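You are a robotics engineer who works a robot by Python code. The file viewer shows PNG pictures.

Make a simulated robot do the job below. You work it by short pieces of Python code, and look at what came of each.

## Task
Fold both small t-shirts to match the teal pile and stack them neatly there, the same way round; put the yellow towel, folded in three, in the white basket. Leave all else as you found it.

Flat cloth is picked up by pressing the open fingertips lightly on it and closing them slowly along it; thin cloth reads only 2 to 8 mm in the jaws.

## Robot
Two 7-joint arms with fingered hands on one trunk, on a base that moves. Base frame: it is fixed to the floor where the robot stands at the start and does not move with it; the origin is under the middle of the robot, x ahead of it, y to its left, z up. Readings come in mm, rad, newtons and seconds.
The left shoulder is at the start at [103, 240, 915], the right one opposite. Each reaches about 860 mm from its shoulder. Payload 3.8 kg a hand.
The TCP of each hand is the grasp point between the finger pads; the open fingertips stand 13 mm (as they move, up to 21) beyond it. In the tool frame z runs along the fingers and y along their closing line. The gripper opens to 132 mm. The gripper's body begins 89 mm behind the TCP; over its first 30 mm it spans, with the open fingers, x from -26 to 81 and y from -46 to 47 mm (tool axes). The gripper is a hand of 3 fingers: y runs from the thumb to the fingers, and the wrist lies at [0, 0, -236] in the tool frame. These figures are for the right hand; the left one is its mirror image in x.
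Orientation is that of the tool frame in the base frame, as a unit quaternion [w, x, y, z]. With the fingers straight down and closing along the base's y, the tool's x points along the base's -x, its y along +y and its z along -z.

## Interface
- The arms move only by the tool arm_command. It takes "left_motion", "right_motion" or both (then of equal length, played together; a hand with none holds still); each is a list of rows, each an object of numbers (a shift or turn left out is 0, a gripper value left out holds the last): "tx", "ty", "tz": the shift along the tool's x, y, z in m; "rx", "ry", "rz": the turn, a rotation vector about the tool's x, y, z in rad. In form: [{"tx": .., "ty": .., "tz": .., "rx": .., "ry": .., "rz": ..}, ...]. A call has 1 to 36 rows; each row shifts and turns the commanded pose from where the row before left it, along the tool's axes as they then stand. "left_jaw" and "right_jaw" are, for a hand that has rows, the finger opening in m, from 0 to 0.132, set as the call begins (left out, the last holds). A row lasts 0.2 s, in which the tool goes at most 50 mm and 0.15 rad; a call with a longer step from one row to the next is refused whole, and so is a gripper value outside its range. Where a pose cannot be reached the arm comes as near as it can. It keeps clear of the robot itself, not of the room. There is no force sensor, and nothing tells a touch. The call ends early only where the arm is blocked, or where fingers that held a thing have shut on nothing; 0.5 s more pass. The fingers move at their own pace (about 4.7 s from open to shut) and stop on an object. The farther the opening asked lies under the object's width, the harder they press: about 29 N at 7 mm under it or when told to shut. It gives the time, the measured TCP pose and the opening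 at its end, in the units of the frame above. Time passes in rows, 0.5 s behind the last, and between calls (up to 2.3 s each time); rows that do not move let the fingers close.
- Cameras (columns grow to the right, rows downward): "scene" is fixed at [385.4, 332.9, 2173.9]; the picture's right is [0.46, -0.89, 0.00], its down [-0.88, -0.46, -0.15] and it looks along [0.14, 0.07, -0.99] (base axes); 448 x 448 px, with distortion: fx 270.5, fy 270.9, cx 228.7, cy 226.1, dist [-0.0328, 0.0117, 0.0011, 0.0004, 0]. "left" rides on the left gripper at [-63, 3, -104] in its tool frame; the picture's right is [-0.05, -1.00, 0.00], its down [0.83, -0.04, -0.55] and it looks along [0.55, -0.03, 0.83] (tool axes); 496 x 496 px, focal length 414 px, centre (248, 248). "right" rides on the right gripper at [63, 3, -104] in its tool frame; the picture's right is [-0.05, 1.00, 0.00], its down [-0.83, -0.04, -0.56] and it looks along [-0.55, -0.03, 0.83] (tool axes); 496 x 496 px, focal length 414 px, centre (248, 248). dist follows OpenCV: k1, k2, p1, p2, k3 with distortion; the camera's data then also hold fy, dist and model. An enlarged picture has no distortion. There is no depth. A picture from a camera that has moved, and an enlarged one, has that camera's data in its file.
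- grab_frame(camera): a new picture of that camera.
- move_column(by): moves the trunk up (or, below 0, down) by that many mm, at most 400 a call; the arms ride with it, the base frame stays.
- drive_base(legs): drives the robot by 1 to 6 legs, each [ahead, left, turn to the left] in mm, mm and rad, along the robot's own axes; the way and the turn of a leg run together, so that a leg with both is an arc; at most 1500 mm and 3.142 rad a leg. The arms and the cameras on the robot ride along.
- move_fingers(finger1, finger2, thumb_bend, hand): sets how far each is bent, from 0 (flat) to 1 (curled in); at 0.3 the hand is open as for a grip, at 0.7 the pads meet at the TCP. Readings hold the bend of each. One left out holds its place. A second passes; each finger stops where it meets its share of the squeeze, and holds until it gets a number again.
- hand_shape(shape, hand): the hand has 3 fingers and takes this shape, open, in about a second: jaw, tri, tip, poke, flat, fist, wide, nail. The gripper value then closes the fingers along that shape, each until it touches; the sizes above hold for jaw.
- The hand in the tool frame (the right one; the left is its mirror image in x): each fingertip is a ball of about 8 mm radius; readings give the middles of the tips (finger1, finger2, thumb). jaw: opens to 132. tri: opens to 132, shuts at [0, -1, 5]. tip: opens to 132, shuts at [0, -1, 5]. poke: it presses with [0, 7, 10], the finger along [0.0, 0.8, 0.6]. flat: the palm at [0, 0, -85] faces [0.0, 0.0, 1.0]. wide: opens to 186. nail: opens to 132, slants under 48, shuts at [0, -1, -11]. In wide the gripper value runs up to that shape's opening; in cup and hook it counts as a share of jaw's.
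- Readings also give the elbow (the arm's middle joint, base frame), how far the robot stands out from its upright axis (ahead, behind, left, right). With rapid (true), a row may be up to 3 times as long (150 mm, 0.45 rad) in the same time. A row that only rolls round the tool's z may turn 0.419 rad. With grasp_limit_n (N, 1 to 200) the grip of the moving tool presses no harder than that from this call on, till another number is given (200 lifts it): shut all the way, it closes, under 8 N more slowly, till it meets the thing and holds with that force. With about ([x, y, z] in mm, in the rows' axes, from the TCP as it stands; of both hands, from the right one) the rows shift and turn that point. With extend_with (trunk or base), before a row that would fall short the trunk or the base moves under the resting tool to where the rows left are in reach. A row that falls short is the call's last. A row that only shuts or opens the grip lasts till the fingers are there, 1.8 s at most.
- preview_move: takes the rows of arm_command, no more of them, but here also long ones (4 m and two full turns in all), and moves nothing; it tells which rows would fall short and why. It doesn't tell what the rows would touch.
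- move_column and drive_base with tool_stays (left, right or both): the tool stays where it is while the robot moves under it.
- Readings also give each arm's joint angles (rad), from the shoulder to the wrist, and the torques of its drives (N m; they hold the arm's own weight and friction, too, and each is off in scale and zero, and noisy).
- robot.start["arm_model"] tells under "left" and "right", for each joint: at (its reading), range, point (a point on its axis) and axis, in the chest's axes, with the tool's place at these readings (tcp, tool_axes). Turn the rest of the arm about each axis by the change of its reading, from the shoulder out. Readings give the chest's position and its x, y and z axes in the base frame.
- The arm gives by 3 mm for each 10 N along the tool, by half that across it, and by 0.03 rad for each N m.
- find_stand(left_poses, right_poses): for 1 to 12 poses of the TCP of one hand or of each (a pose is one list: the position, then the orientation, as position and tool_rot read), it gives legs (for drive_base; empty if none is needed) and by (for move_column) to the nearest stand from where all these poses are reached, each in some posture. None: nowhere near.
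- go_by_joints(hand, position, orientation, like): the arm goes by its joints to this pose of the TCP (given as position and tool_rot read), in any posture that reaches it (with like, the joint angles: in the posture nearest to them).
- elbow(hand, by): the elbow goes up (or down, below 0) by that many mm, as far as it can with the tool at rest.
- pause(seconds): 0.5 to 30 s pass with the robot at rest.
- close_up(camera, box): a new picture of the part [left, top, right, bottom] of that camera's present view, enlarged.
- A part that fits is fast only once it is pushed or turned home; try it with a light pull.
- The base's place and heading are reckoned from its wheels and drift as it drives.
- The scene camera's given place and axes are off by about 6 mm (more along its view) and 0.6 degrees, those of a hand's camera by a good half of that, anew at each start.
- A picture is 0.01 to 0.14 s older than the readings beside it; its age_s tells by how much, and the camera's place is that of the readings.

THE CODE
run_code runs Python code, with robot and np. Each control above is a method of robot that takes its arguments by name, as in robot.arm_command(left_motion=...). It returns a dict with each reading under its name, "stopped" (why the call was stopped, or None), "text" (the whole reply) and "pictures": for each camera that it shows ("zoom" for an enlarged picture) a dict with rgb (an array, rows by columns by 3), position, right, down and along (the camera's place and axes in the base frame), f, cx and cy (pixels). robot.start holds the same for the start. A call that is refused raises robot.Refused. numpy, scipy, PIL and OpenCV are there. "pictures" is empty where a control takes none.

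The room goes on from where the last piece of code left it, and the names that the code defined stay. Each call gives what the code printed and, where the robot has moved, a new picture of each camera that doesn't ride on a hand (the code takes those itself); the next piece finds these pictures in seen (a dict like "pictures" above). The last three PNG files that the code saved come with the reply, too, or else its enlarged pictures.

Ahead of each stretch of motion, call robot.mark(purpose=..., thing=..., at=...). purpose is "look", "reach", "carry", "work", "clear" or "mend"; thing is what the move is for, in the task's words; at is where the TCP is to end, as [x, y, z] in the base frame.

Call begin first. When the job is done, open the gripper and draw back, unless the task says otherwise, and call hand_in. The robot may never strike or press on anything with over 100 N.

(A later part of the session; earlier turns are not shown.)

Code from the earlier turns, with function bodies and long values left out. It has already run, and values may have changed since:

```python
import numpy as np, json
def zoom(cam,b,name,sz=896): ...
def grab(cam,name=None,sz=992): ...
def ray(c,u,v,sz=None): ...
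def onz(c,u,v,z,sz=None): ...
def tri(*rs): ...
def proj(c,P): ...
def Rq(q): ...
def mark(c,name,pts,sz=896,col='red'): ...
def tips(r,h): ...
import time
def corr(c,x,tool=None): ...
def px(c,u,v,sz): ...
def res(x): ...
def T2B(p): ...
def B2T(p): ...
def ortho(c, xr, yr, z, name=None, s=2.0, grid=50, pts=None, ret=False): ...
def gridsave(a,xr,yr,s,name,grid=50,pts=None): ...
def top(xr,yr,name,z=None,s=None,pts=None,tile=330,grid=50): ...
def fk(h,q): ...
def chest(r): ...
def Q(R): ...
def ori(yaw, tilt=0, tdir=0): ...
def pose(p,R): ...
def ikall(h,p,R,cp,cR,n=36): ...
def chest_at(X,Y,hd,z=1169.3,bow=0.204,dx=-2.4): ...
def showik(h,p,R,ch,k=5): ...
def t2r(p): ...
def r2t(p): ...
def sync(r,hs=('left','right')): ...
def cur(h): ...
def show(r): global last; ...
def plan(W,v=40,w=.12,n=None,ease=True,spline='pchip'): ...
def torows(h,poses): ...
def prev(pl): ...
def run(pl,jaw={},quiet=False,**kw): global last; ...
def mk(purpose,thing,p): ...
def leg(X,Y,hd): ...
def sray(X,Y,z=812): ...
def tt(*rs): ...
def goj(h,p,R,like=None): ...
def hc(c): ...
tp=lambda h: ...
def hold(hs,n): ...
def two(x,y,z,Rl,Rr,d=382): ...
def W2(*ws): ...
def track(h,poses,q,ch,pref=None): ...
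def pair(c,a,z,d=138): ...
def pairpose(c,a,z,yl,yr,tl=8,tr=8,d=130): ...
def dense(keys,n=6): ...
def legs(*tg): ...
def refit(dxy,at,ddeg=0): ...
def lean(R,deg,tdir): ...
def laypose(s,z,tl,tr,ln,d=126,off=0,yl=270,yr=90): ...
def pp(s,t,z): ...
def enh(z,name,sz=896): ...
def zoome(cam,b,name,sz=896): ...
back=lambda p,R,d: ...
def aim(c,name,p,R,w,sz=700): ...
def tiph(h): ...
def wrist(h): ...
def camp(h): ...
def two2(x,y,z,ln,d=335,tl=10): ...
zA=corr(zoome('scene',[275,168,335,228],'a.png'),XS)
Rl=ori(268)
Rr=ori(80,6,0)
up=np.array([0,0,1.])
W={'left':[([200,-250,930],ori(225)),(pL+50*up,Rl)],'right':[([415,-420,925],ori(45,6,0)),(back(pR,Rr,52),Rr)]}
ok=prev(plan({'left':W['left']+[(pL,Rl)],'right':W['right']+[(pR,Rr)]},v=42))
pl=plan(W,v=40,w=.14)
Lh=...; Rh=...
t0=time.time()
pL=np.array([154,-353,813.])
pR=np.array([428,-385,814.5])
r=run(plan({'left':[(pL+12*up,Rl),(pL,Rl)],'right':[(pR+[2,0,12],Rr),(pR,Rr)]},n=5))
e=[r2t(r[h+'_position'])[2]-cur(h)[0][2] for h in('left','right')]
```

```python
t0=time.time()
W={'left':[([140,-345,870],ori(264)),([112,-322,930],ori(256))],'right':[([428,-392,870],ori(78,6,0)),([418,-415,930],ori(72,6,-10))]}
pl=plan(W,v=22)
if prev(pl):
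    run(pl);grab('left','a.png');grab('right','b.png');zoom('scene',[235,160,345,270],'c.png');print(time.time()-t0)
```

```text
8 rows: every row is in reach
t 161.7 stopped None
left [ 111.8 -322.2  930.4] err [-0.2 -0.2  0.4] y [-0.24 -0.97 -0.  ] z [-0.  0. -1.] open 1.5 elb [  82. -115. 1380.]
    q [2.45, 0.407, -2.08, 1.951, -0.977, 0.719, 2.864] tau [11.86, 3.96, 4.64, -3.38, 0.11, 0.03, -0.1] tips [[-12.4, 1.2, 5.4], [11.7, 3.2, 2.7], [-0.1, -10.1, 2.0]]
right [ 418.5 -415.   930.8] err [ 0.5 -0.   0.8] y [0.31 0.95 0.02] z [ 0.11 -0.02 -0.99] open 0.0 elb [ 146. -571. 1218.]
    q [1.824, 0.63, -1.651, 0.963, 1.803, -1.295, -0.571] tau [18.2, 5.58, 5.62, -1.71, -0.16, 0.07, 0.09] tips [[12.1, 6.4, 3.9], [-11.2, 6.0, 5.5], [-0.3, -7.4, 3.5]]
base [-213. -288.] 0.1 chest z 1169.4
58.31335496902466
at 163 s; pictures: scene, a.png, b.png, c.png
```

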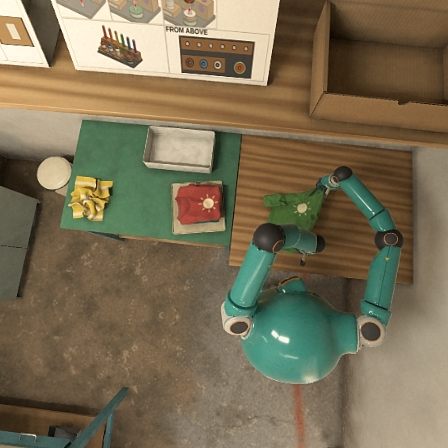

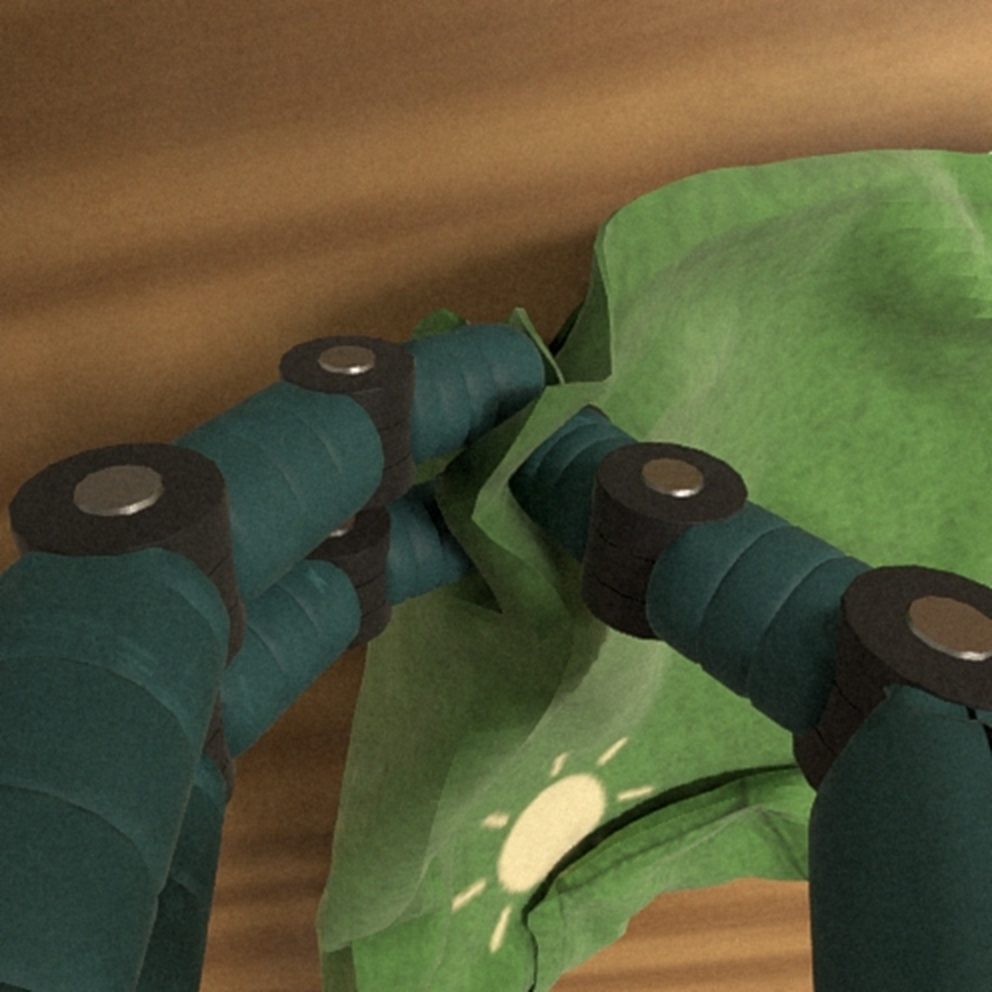

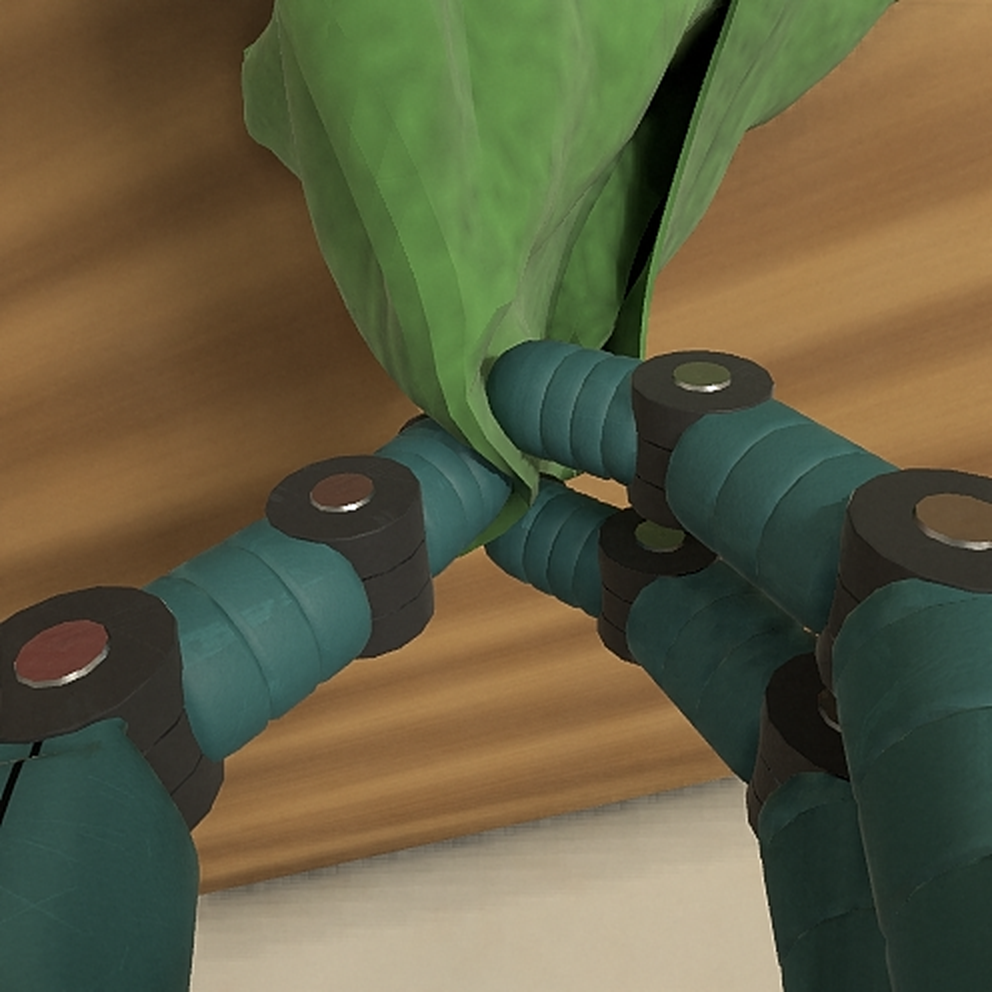

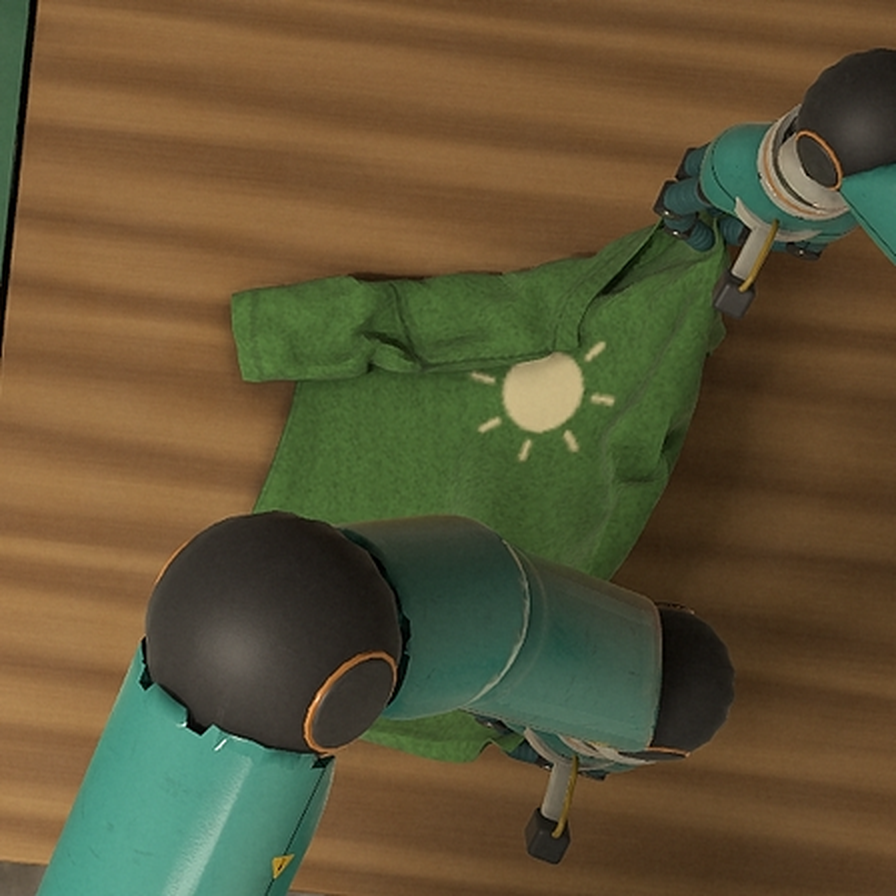

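```python
t0=time.time()
def line(x,y,z,a,d,ln=0):
    # a: direction from left hand to right hand (deg); closing lines stay across it
    pr,pl_=pair((x,y),a,z,d);return (pl_,lean(ori(270+a),ln,0)),(pr,lean(ori(90+a),ln,0))
ks=dense([(265,-368,930,-17,320,3),(240,-365,1040,-38,338,5),(170,-350,1130,-66,348,8),(70,-335,1155,-90,350,12)],3)
pl=plan(W2(*[line(*k) for k in ks]),v=34,w=.13)
if prev(pl):
    run(pl);Lc=grab('left','a.png');Rc=grab('right','b.png');zq=zoom('scene',[230,180,380,300],'c.png');print(time.time()-t0)
```

```text
16 rows: every row is in reach
t 166.8 stopped None
left [  69.5 -160.1 1155.4] err [-0.5 -0.1  0.4] y [-0.98 -0.   -0.21] z [ 0.21  0.   -0.98] open 1.0 elb [ -35.  131. 1422.]
    q [2.649, 1.271, -1.672, 2.349, -0.946, 1.36, 1.497] tau [7.33, -1.27, 4.82, -5.43, -0.19, -0.01, -0.03] tips [[-12.4, 1.2, 5.4], [11.7, 3.2, 2.7], [-0.1, -10.1, 2.0]]
right [  70.2 -510.  1155.7] err [ 0.2 -0.   0.7] y [0.98 0.   0.21] z [ 0.21 -0.   -0.98] open 0.0 elb [ -81. -788. 1348.]
    q [2.435, 1.642, -1.484, 2.421, 2.147, -1.578, 1.281] tau [7.05, -3.1, 4.41, -3.7, -0.17, -0.01, 0.11] tips [[10.9, 7.1, 2.4], [-11.5, 4.1, 6.1], [0.0, -5.8, 3.8]]
base [-213. -288.] 0.1 chest z 1170.0
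116.92469334602356
at 168 s; pictures: scene, a.png, b.png, c.png
```

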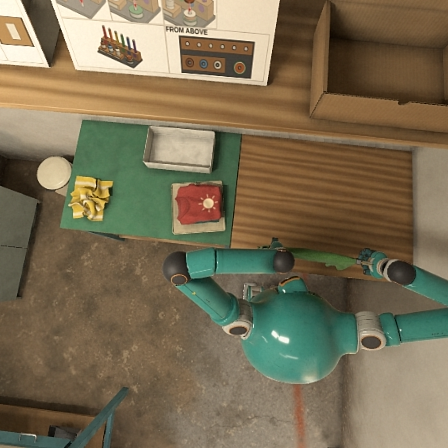

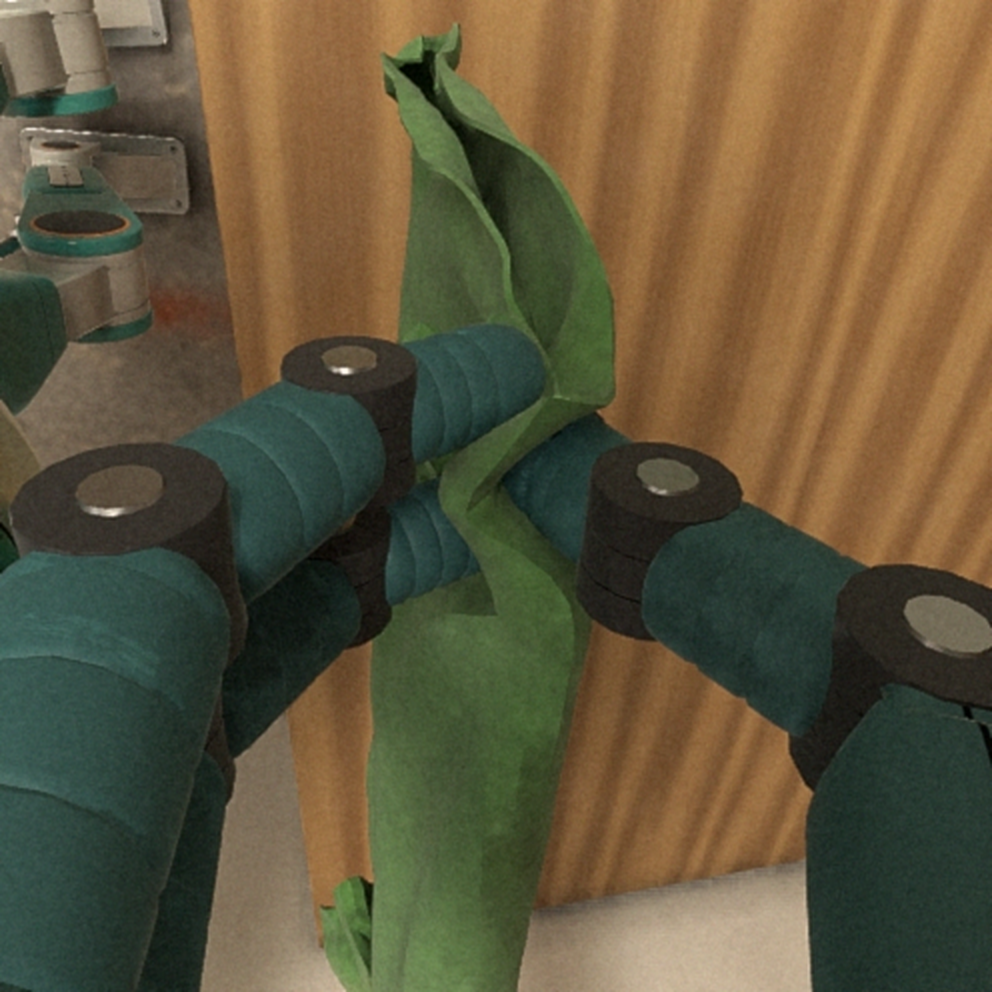

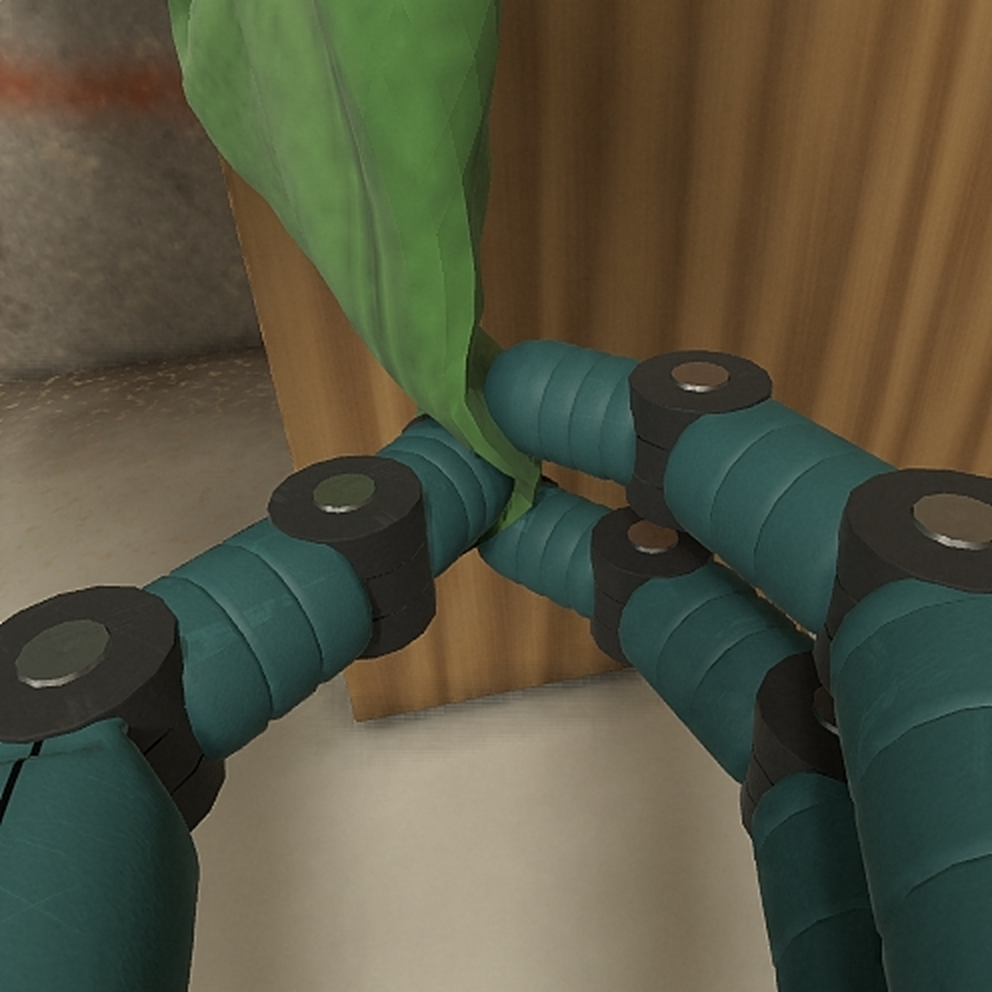

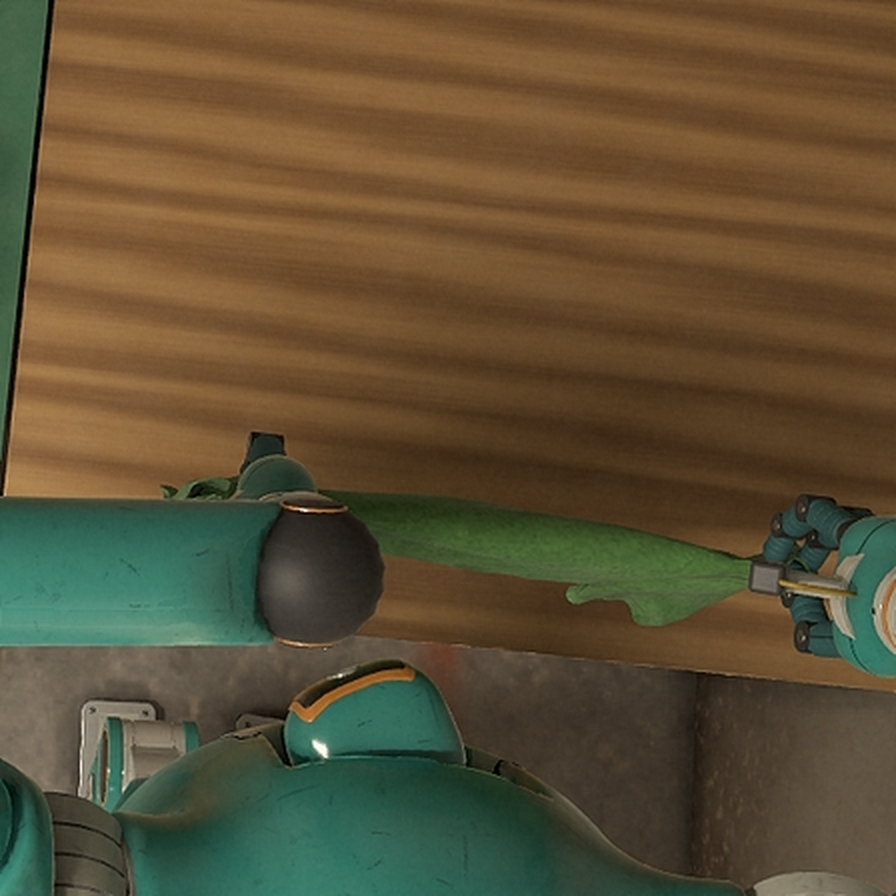

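```python
t0=time.time()
W=W2(line(62,-335,1135,-90,356,11),line(80,-335,1105,-90,360,10),line(220,-335,968,-90,360,4),line(345,-335,848,-90,360,0),line(378,-335,829,-90,360,0))
pl=plan(W,v=30)
if prev(pl):
    run(pl);Lc=grab('left','a.png');Rc=grab('right','b.png');top([-20,480],[-640,-80],'c.png',z=808);print(time.time()-t0)
```

```text
18 rows: every row is in reach
t 174.2 stopped None
left [ 377.3 -155.7  829.2] err [-0.7 -0.7  0.2] y [-1.  0.  0.] z [ 0. -0. -1.] open 1.0 elb [ 147.   -4. 1182.]
    q [1.744, 0.579, -1.836, 0.998, -1.206, 1.134, 0.688] tau [18.41, 3.92, 5.46, -2.26, -0.16, -0.11, 0.0] tips [[-12.4, 1.2, 5.4], [11.7, 3.2, 2.7], [-0.1, -10.1, 2.0]]
right [ 377.  -514.4  830.3] err [-1.   0.6  1.3] y [1. 0. 0.] z [ 0.  0. -1.] open 0.0 elb [ 129. -640. 1180.]
    q [1.66, 0.806, -1.752, 1.094, 1.85, -1.148, 0.569] tau [17.86, 7.05, 4.89, -1.14, -0.14, 0.1, 0.09] tips [[10.9, 7.1, 2.4], [-11.5, 4.1, 6.1], [0.0, -5.8, 3.8]]
base [-213. -288.] 0.1 chest z 1169.1
103.43788719177246
at 174 s; pictures: scene, a.png, b.png, c.png
```

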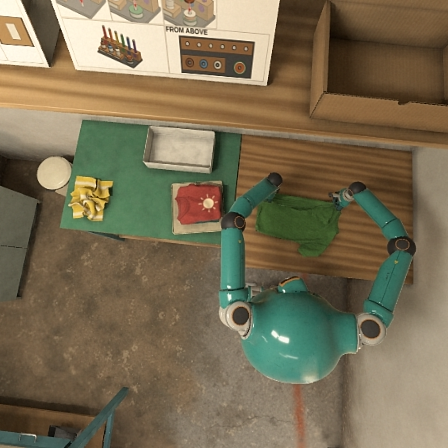

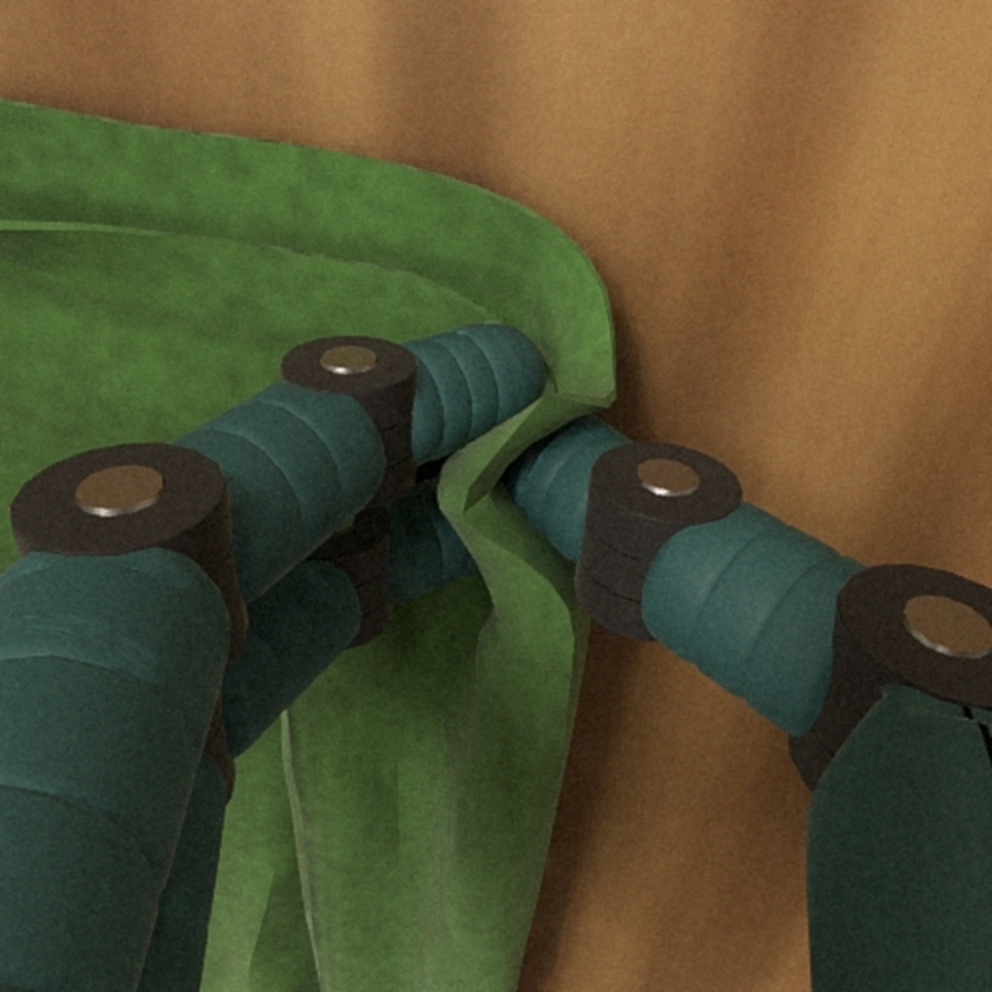

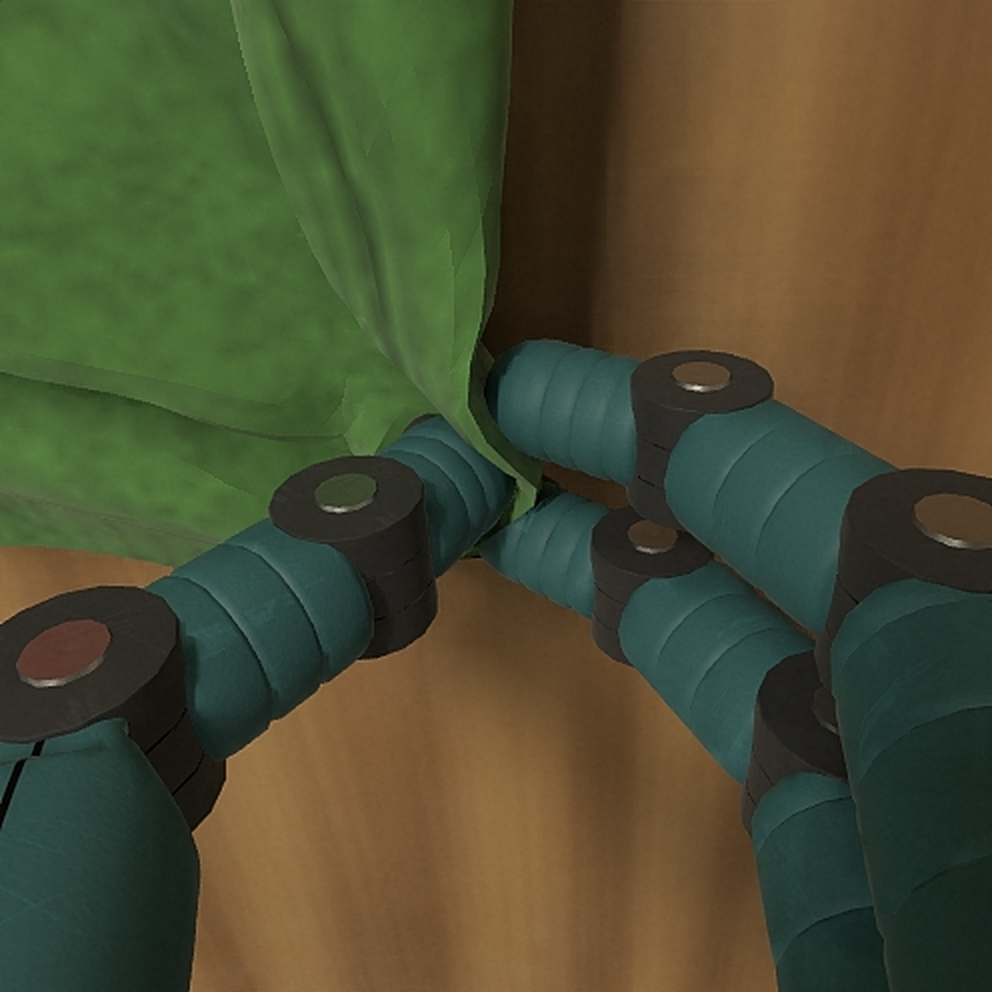

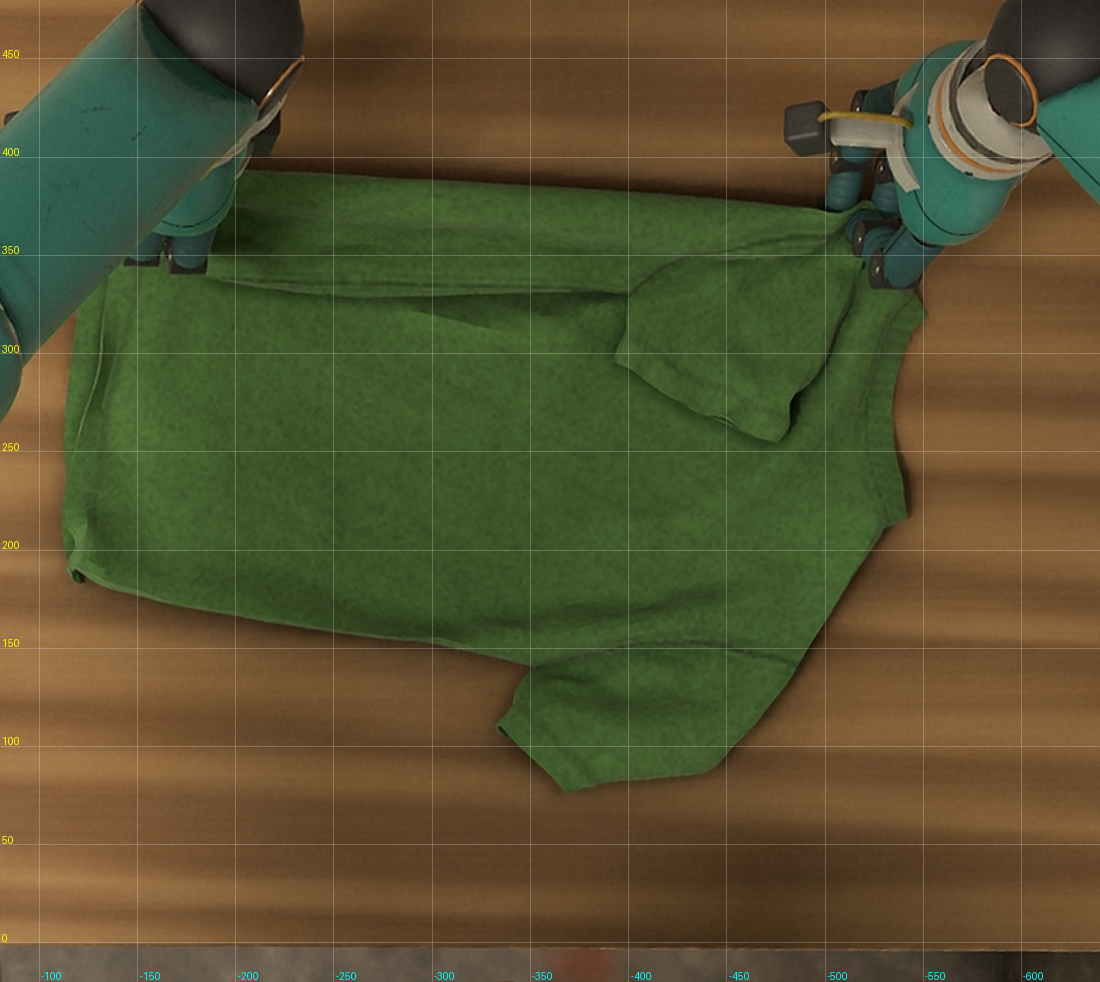

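```python
t0=time.time()
Lp=[(355,880,-1),(302,935,-4),(247,957,-7),(246,944,-8),(312,885,-8),(381,829,-8)]
Rp=[(345,880,-1),(272,935,-4),(194,957,-7),(191,944,-8),(255,885,-8),(323,831,-8)]
W={'left':[([x,-155,z],ori(180+a)) for x,z,a in Lp],'right':[([x,-155-np.sqrt(358**2-(x-l[0])**2),z],ori(a)) for (x,z,a),l in zip(Rp,Lp)]}
pl=plan(W,v=28);mk('mend','green t-shirt',W['right'][-1][0])
if prev(pl):
    run(pl);Lc=grab('left','a.png');Rc=grab('right','b.png');top([-20,480],[-640,-80],'c.png',z=808);print(time.time()-t0)
```

```text
18 rows: every row is in reach
t 178.3 stopped None
left [ 380.  -155.4  829.4] err [-1.  -0.4  0.4] y [-0.99  0.14  0.  ] z [-0. -0. -1.] open 1.0 elb [ 146.   -7. 1179.]
    q [1.73, 0.565, -1.831, 0.963, -1.201, 1.141, 0.522] tau [18.47, 3.7, 5.21, -2.41, -0.17, -0.09, 0.03] tips [[-12.4, 1.2, 5.4], [11.7, 3.2, 2.7], [-0.1, -10.1, 2.0]]
right [ 323.2 -508.   832.5] err [0.2 0.3 1.5] y [ 0.99 -0.14 -0.  ] z [-0.  0. -1.] open 0.0 elb [ 112. -672. 1203.]
    q [1.689, 0.93, -1.796, 1.412, 1.777, -1.084, 0.904] tau [15.48, 5.25, 6.3, -0.88, -0.02, 0.09, 0.04] tips [[10.9, 7.1, 2.4], [-11.5, 4.1, 6.1], [0.0, -5.8, 3.8]]
base [-213. -288.] 0.1 chest z 1170.7
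121.04335522651672
at 181 s; pictures: scene, a.png, b.png, c.png
```

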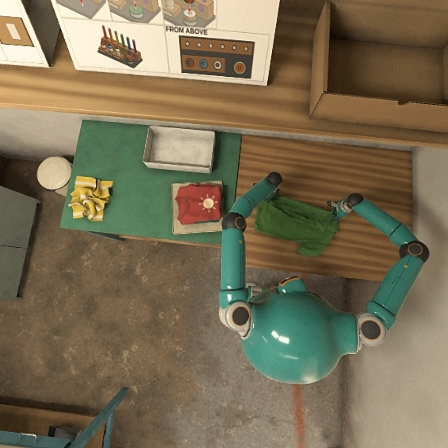

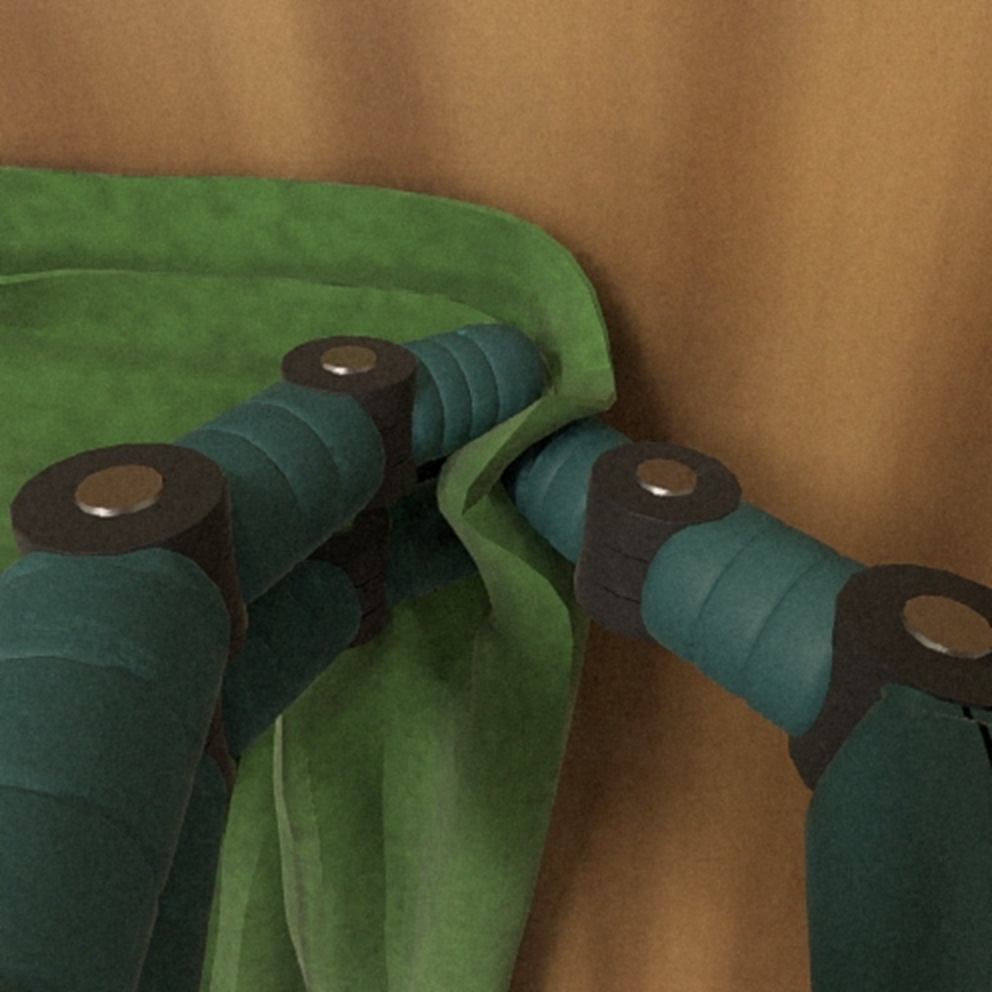

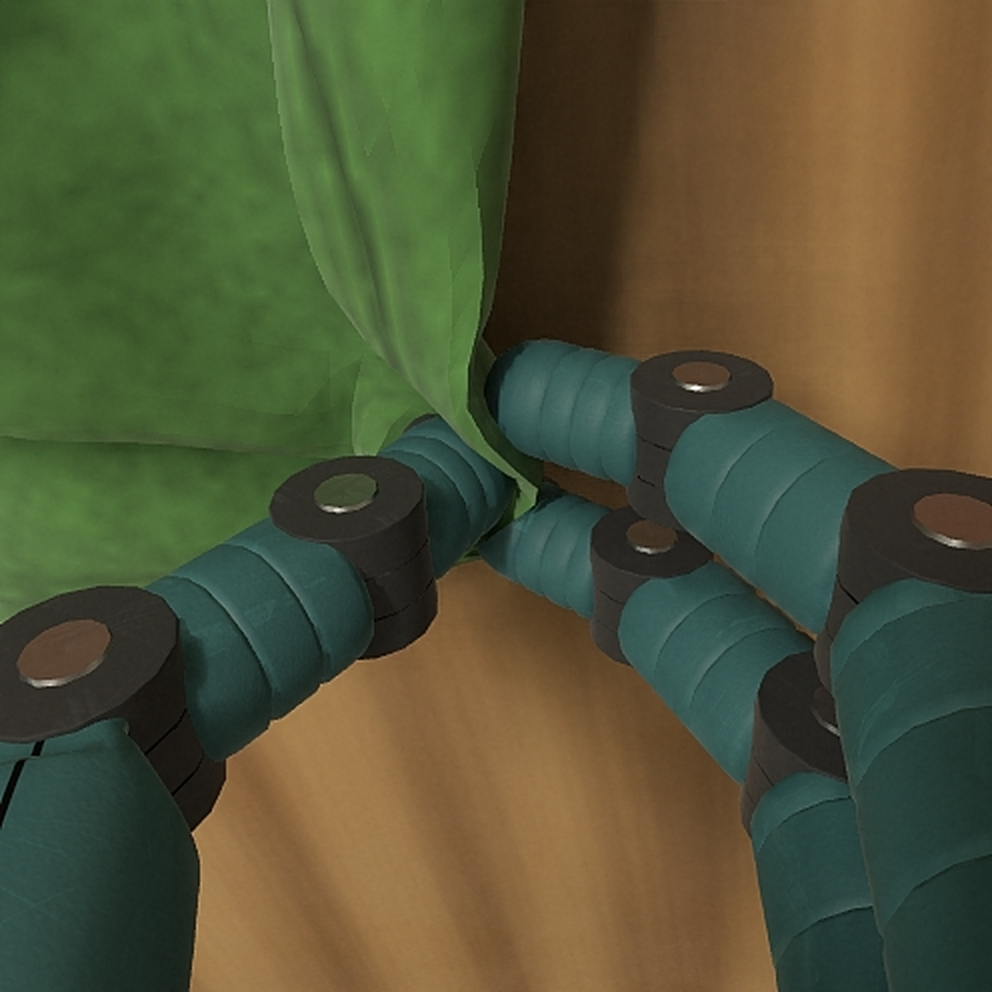

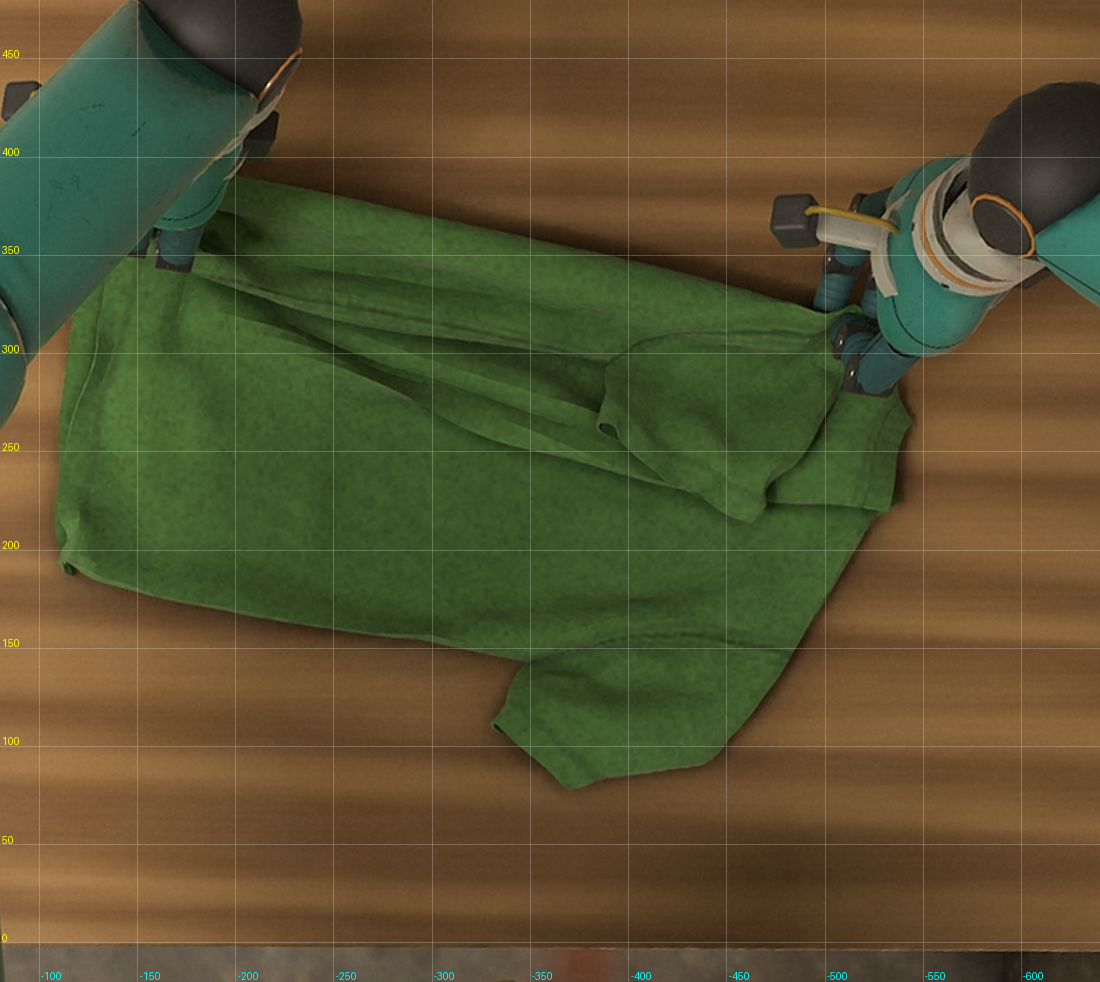

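```python
t0=time.time()
Rp=[(355,838,-4),(386,838,0),(388,840,0)]
W={'left':[([381,-155,830],ori(180+a)) for x,z,a in Rp],'right':[([x,-155-np.sqrt(358**2-(x-381)**2),z],ori(a)) for (x,z,a) in Rp]}
run(plan(W,v=20),quiet=True);top([-20,480],[-640,-80],'a.png',z=808)
print(time.time()-t0)
```

```text
71.46923232078552
at 185 s; pictures: scene, a.png
```

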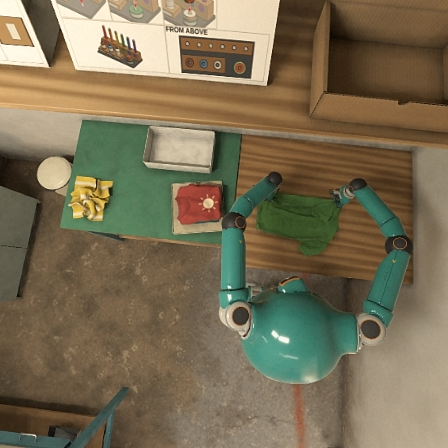

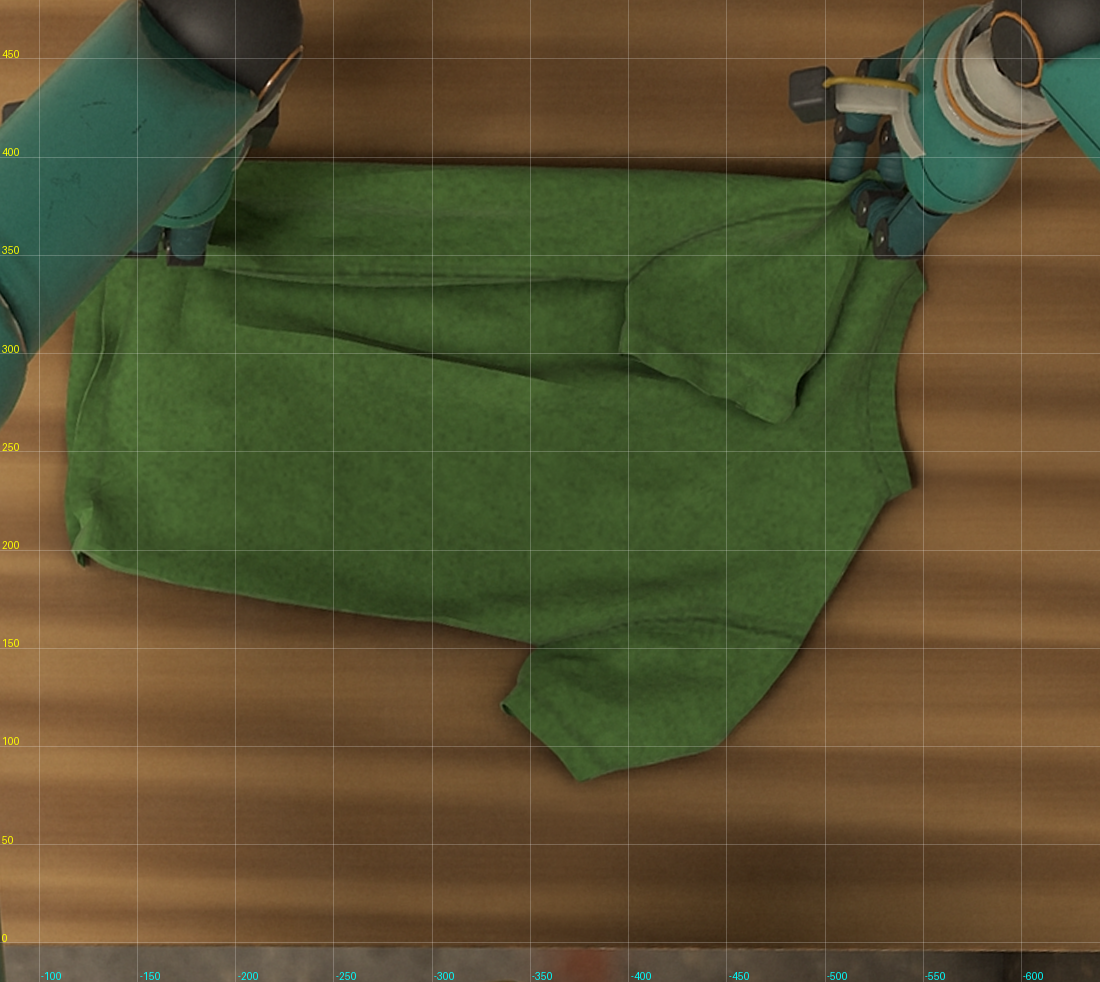

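```python
t0=time.time()
Rp=[(372,847,-2),(346,845,-6),(338,834,-7)]
W={'left':[([381,-155,829],ori(180+a)) for x,z,a in Rp],'right':[([x,-155-np.sqrt(358**2-(x-381)**2),z],ori(a)) for (x,z,a) in Rp]}
run(plan(W,v=16));top([-20,480],[-640,-80],'a.png',z=808);grab('right','b.png')
print(time.time()-t0)
```

```text
t 186.3 stopped None
left [ 380.9 -155.2  829.4] err [-0.1 -0.2  0.4] y [-0.99  0.12 -0.  ] z [ 0. -0. -1.] open 1.0 elb [ 148.   -6. 1179.]
    q [1.733, 0.569, -1.829, 0.969, -1.204, 1.143, 0.545] tau [17.66, 3.41, 5.69, -2.69, -0.01, -0.03, -0.05] tips [[-12.4, 1.2, 5.4], [11.7, 3.2, 2.7], [-0.1, -10.1, 2.0]]
right [ 338.2 -509.8  835.3] err [0.2 0.6 1.3] y [ 0.99 -0.12  0.  ] z [ 0.  0. -1.] open 0.0 elb [ 117. -666. 1198.]
    q [1.686, 0.908, -1.778, 1.34, 1.791, -1.107, 0.841] tau [15.54, 5.31, 5.63, -1.22, 0.06, 0.06, 0.08] tips [[10.9, 7.1, 2.4], [-11.5, 4.1, 6.1], [0.0, -5.8, 3.8]]
base [-213. -288.] 0.1 chest z 1169.7
31.924644708633423
at 186 s; pictures: scene, a.png, b.png
```

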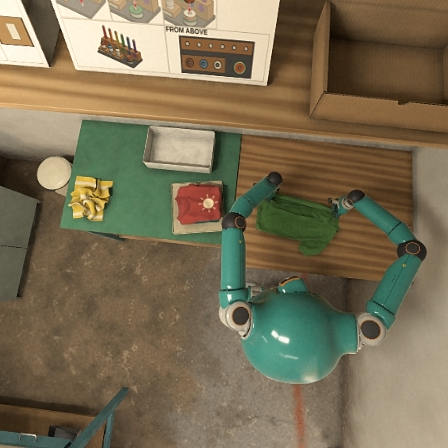

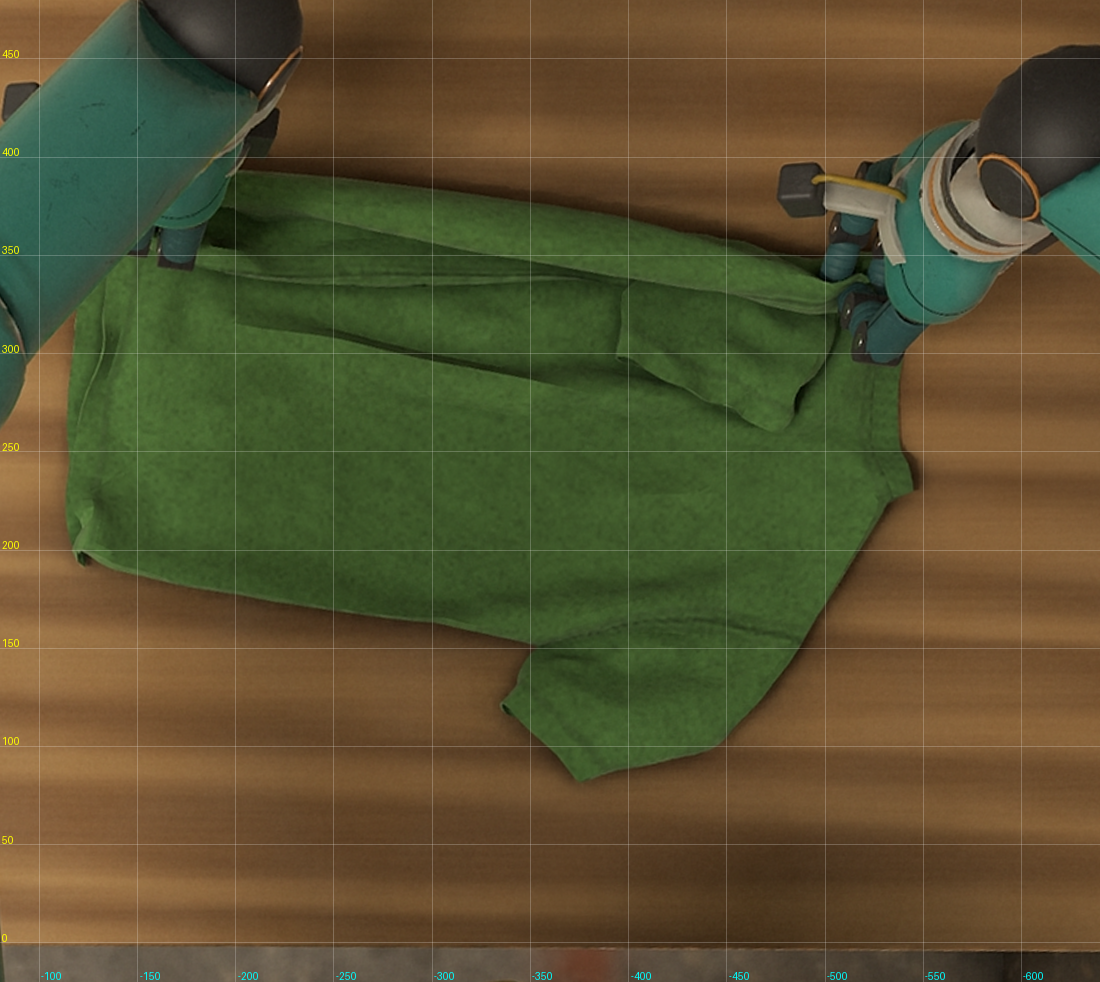

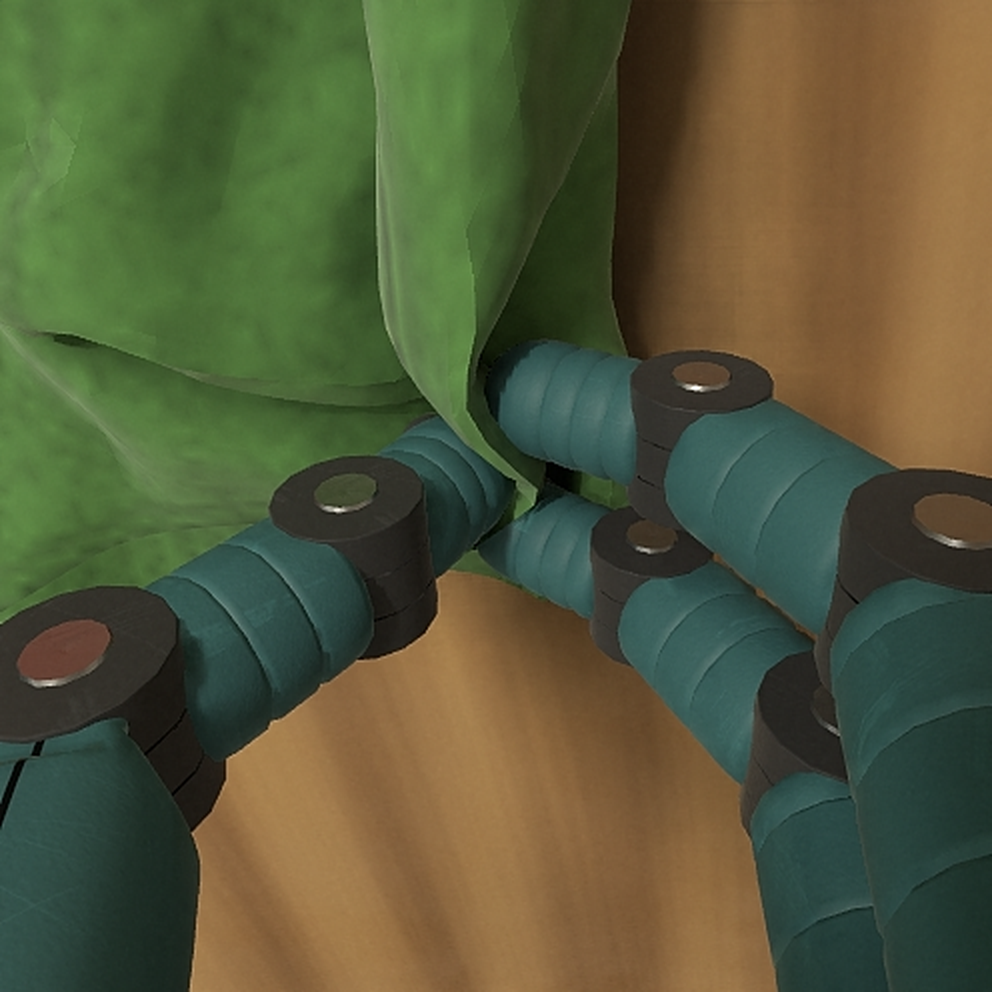

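```python
t0=time.time()
Ls=[(382,827),(383,826),(384,826),(387,826),(392,826),(398,828),(402,836),(402,855),(395,885),(375,915),(345,935)]
Rs=[(337,833),(336,831),(335,831),(334,831),(333,832),(332,835),(330,843),(328,860),(322,888),(310,915),(295,935)]
pl={'left':[(np.array([x,-155,z]),cur('left')[1]) for x,z in Ls],'right':[(np.array([x,-510,z]),cur('right')[1]) for x,z in Rs]}
mk('clear','green t-shirt',[345,-155,935])
if prev(pl):
    run(pl,jaw={'left':32,'right':32});Lc=grab('left','a.png');Rc=grab('right','b.png');top([-20,480],[-640,-80],'c.png',z=808);print(time.time()-t0)
```

```text
11 rows: every row is in reach
t 189.1 stopped None
left [ 344.2 -154.8  935.2] err [-0.8  0.2  0.2] y [-0.99  0.12 -0.  ] z [ 0. -0. -1.] open 32.3 elb [ 130.   34. 1262.]
    q [1.943, 0.768, -1.827, 1.311, -1.171, 1.222, 0.7] tau [17.23, 3.18, 7.15, -2.46, 0.08, 0.04, 0.06] tips [[-13.0, 25.1, 5.4], [12.4, 23.9, 4.7], [0.0, -26.5, 4.5]]
right [ 294.5 -509.7  935.1] err [-0.5  0.3  0.1] y [ 0.99 -0.12  0.  ] z [ 0. -0. -1.] open 33.0 elb [  84. -700. 1266.]
    q [1.885, 1.1, -1.78, 1.637, 1.841, -1.218, 0.96] tau [15.01, 4.7, 6.6, -1.57, 0.09, 0.01, 0.04] tips [[12.1, 22.8, 5.2], [-11.7, 23.5, 4.5], [0.4, -25.6, 4.2]]
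base [-213. -288.] 0.1 chest z 1169.5
38.28843879699707
at 189 s; pictures: scene, a.png, b.png, c.png
```

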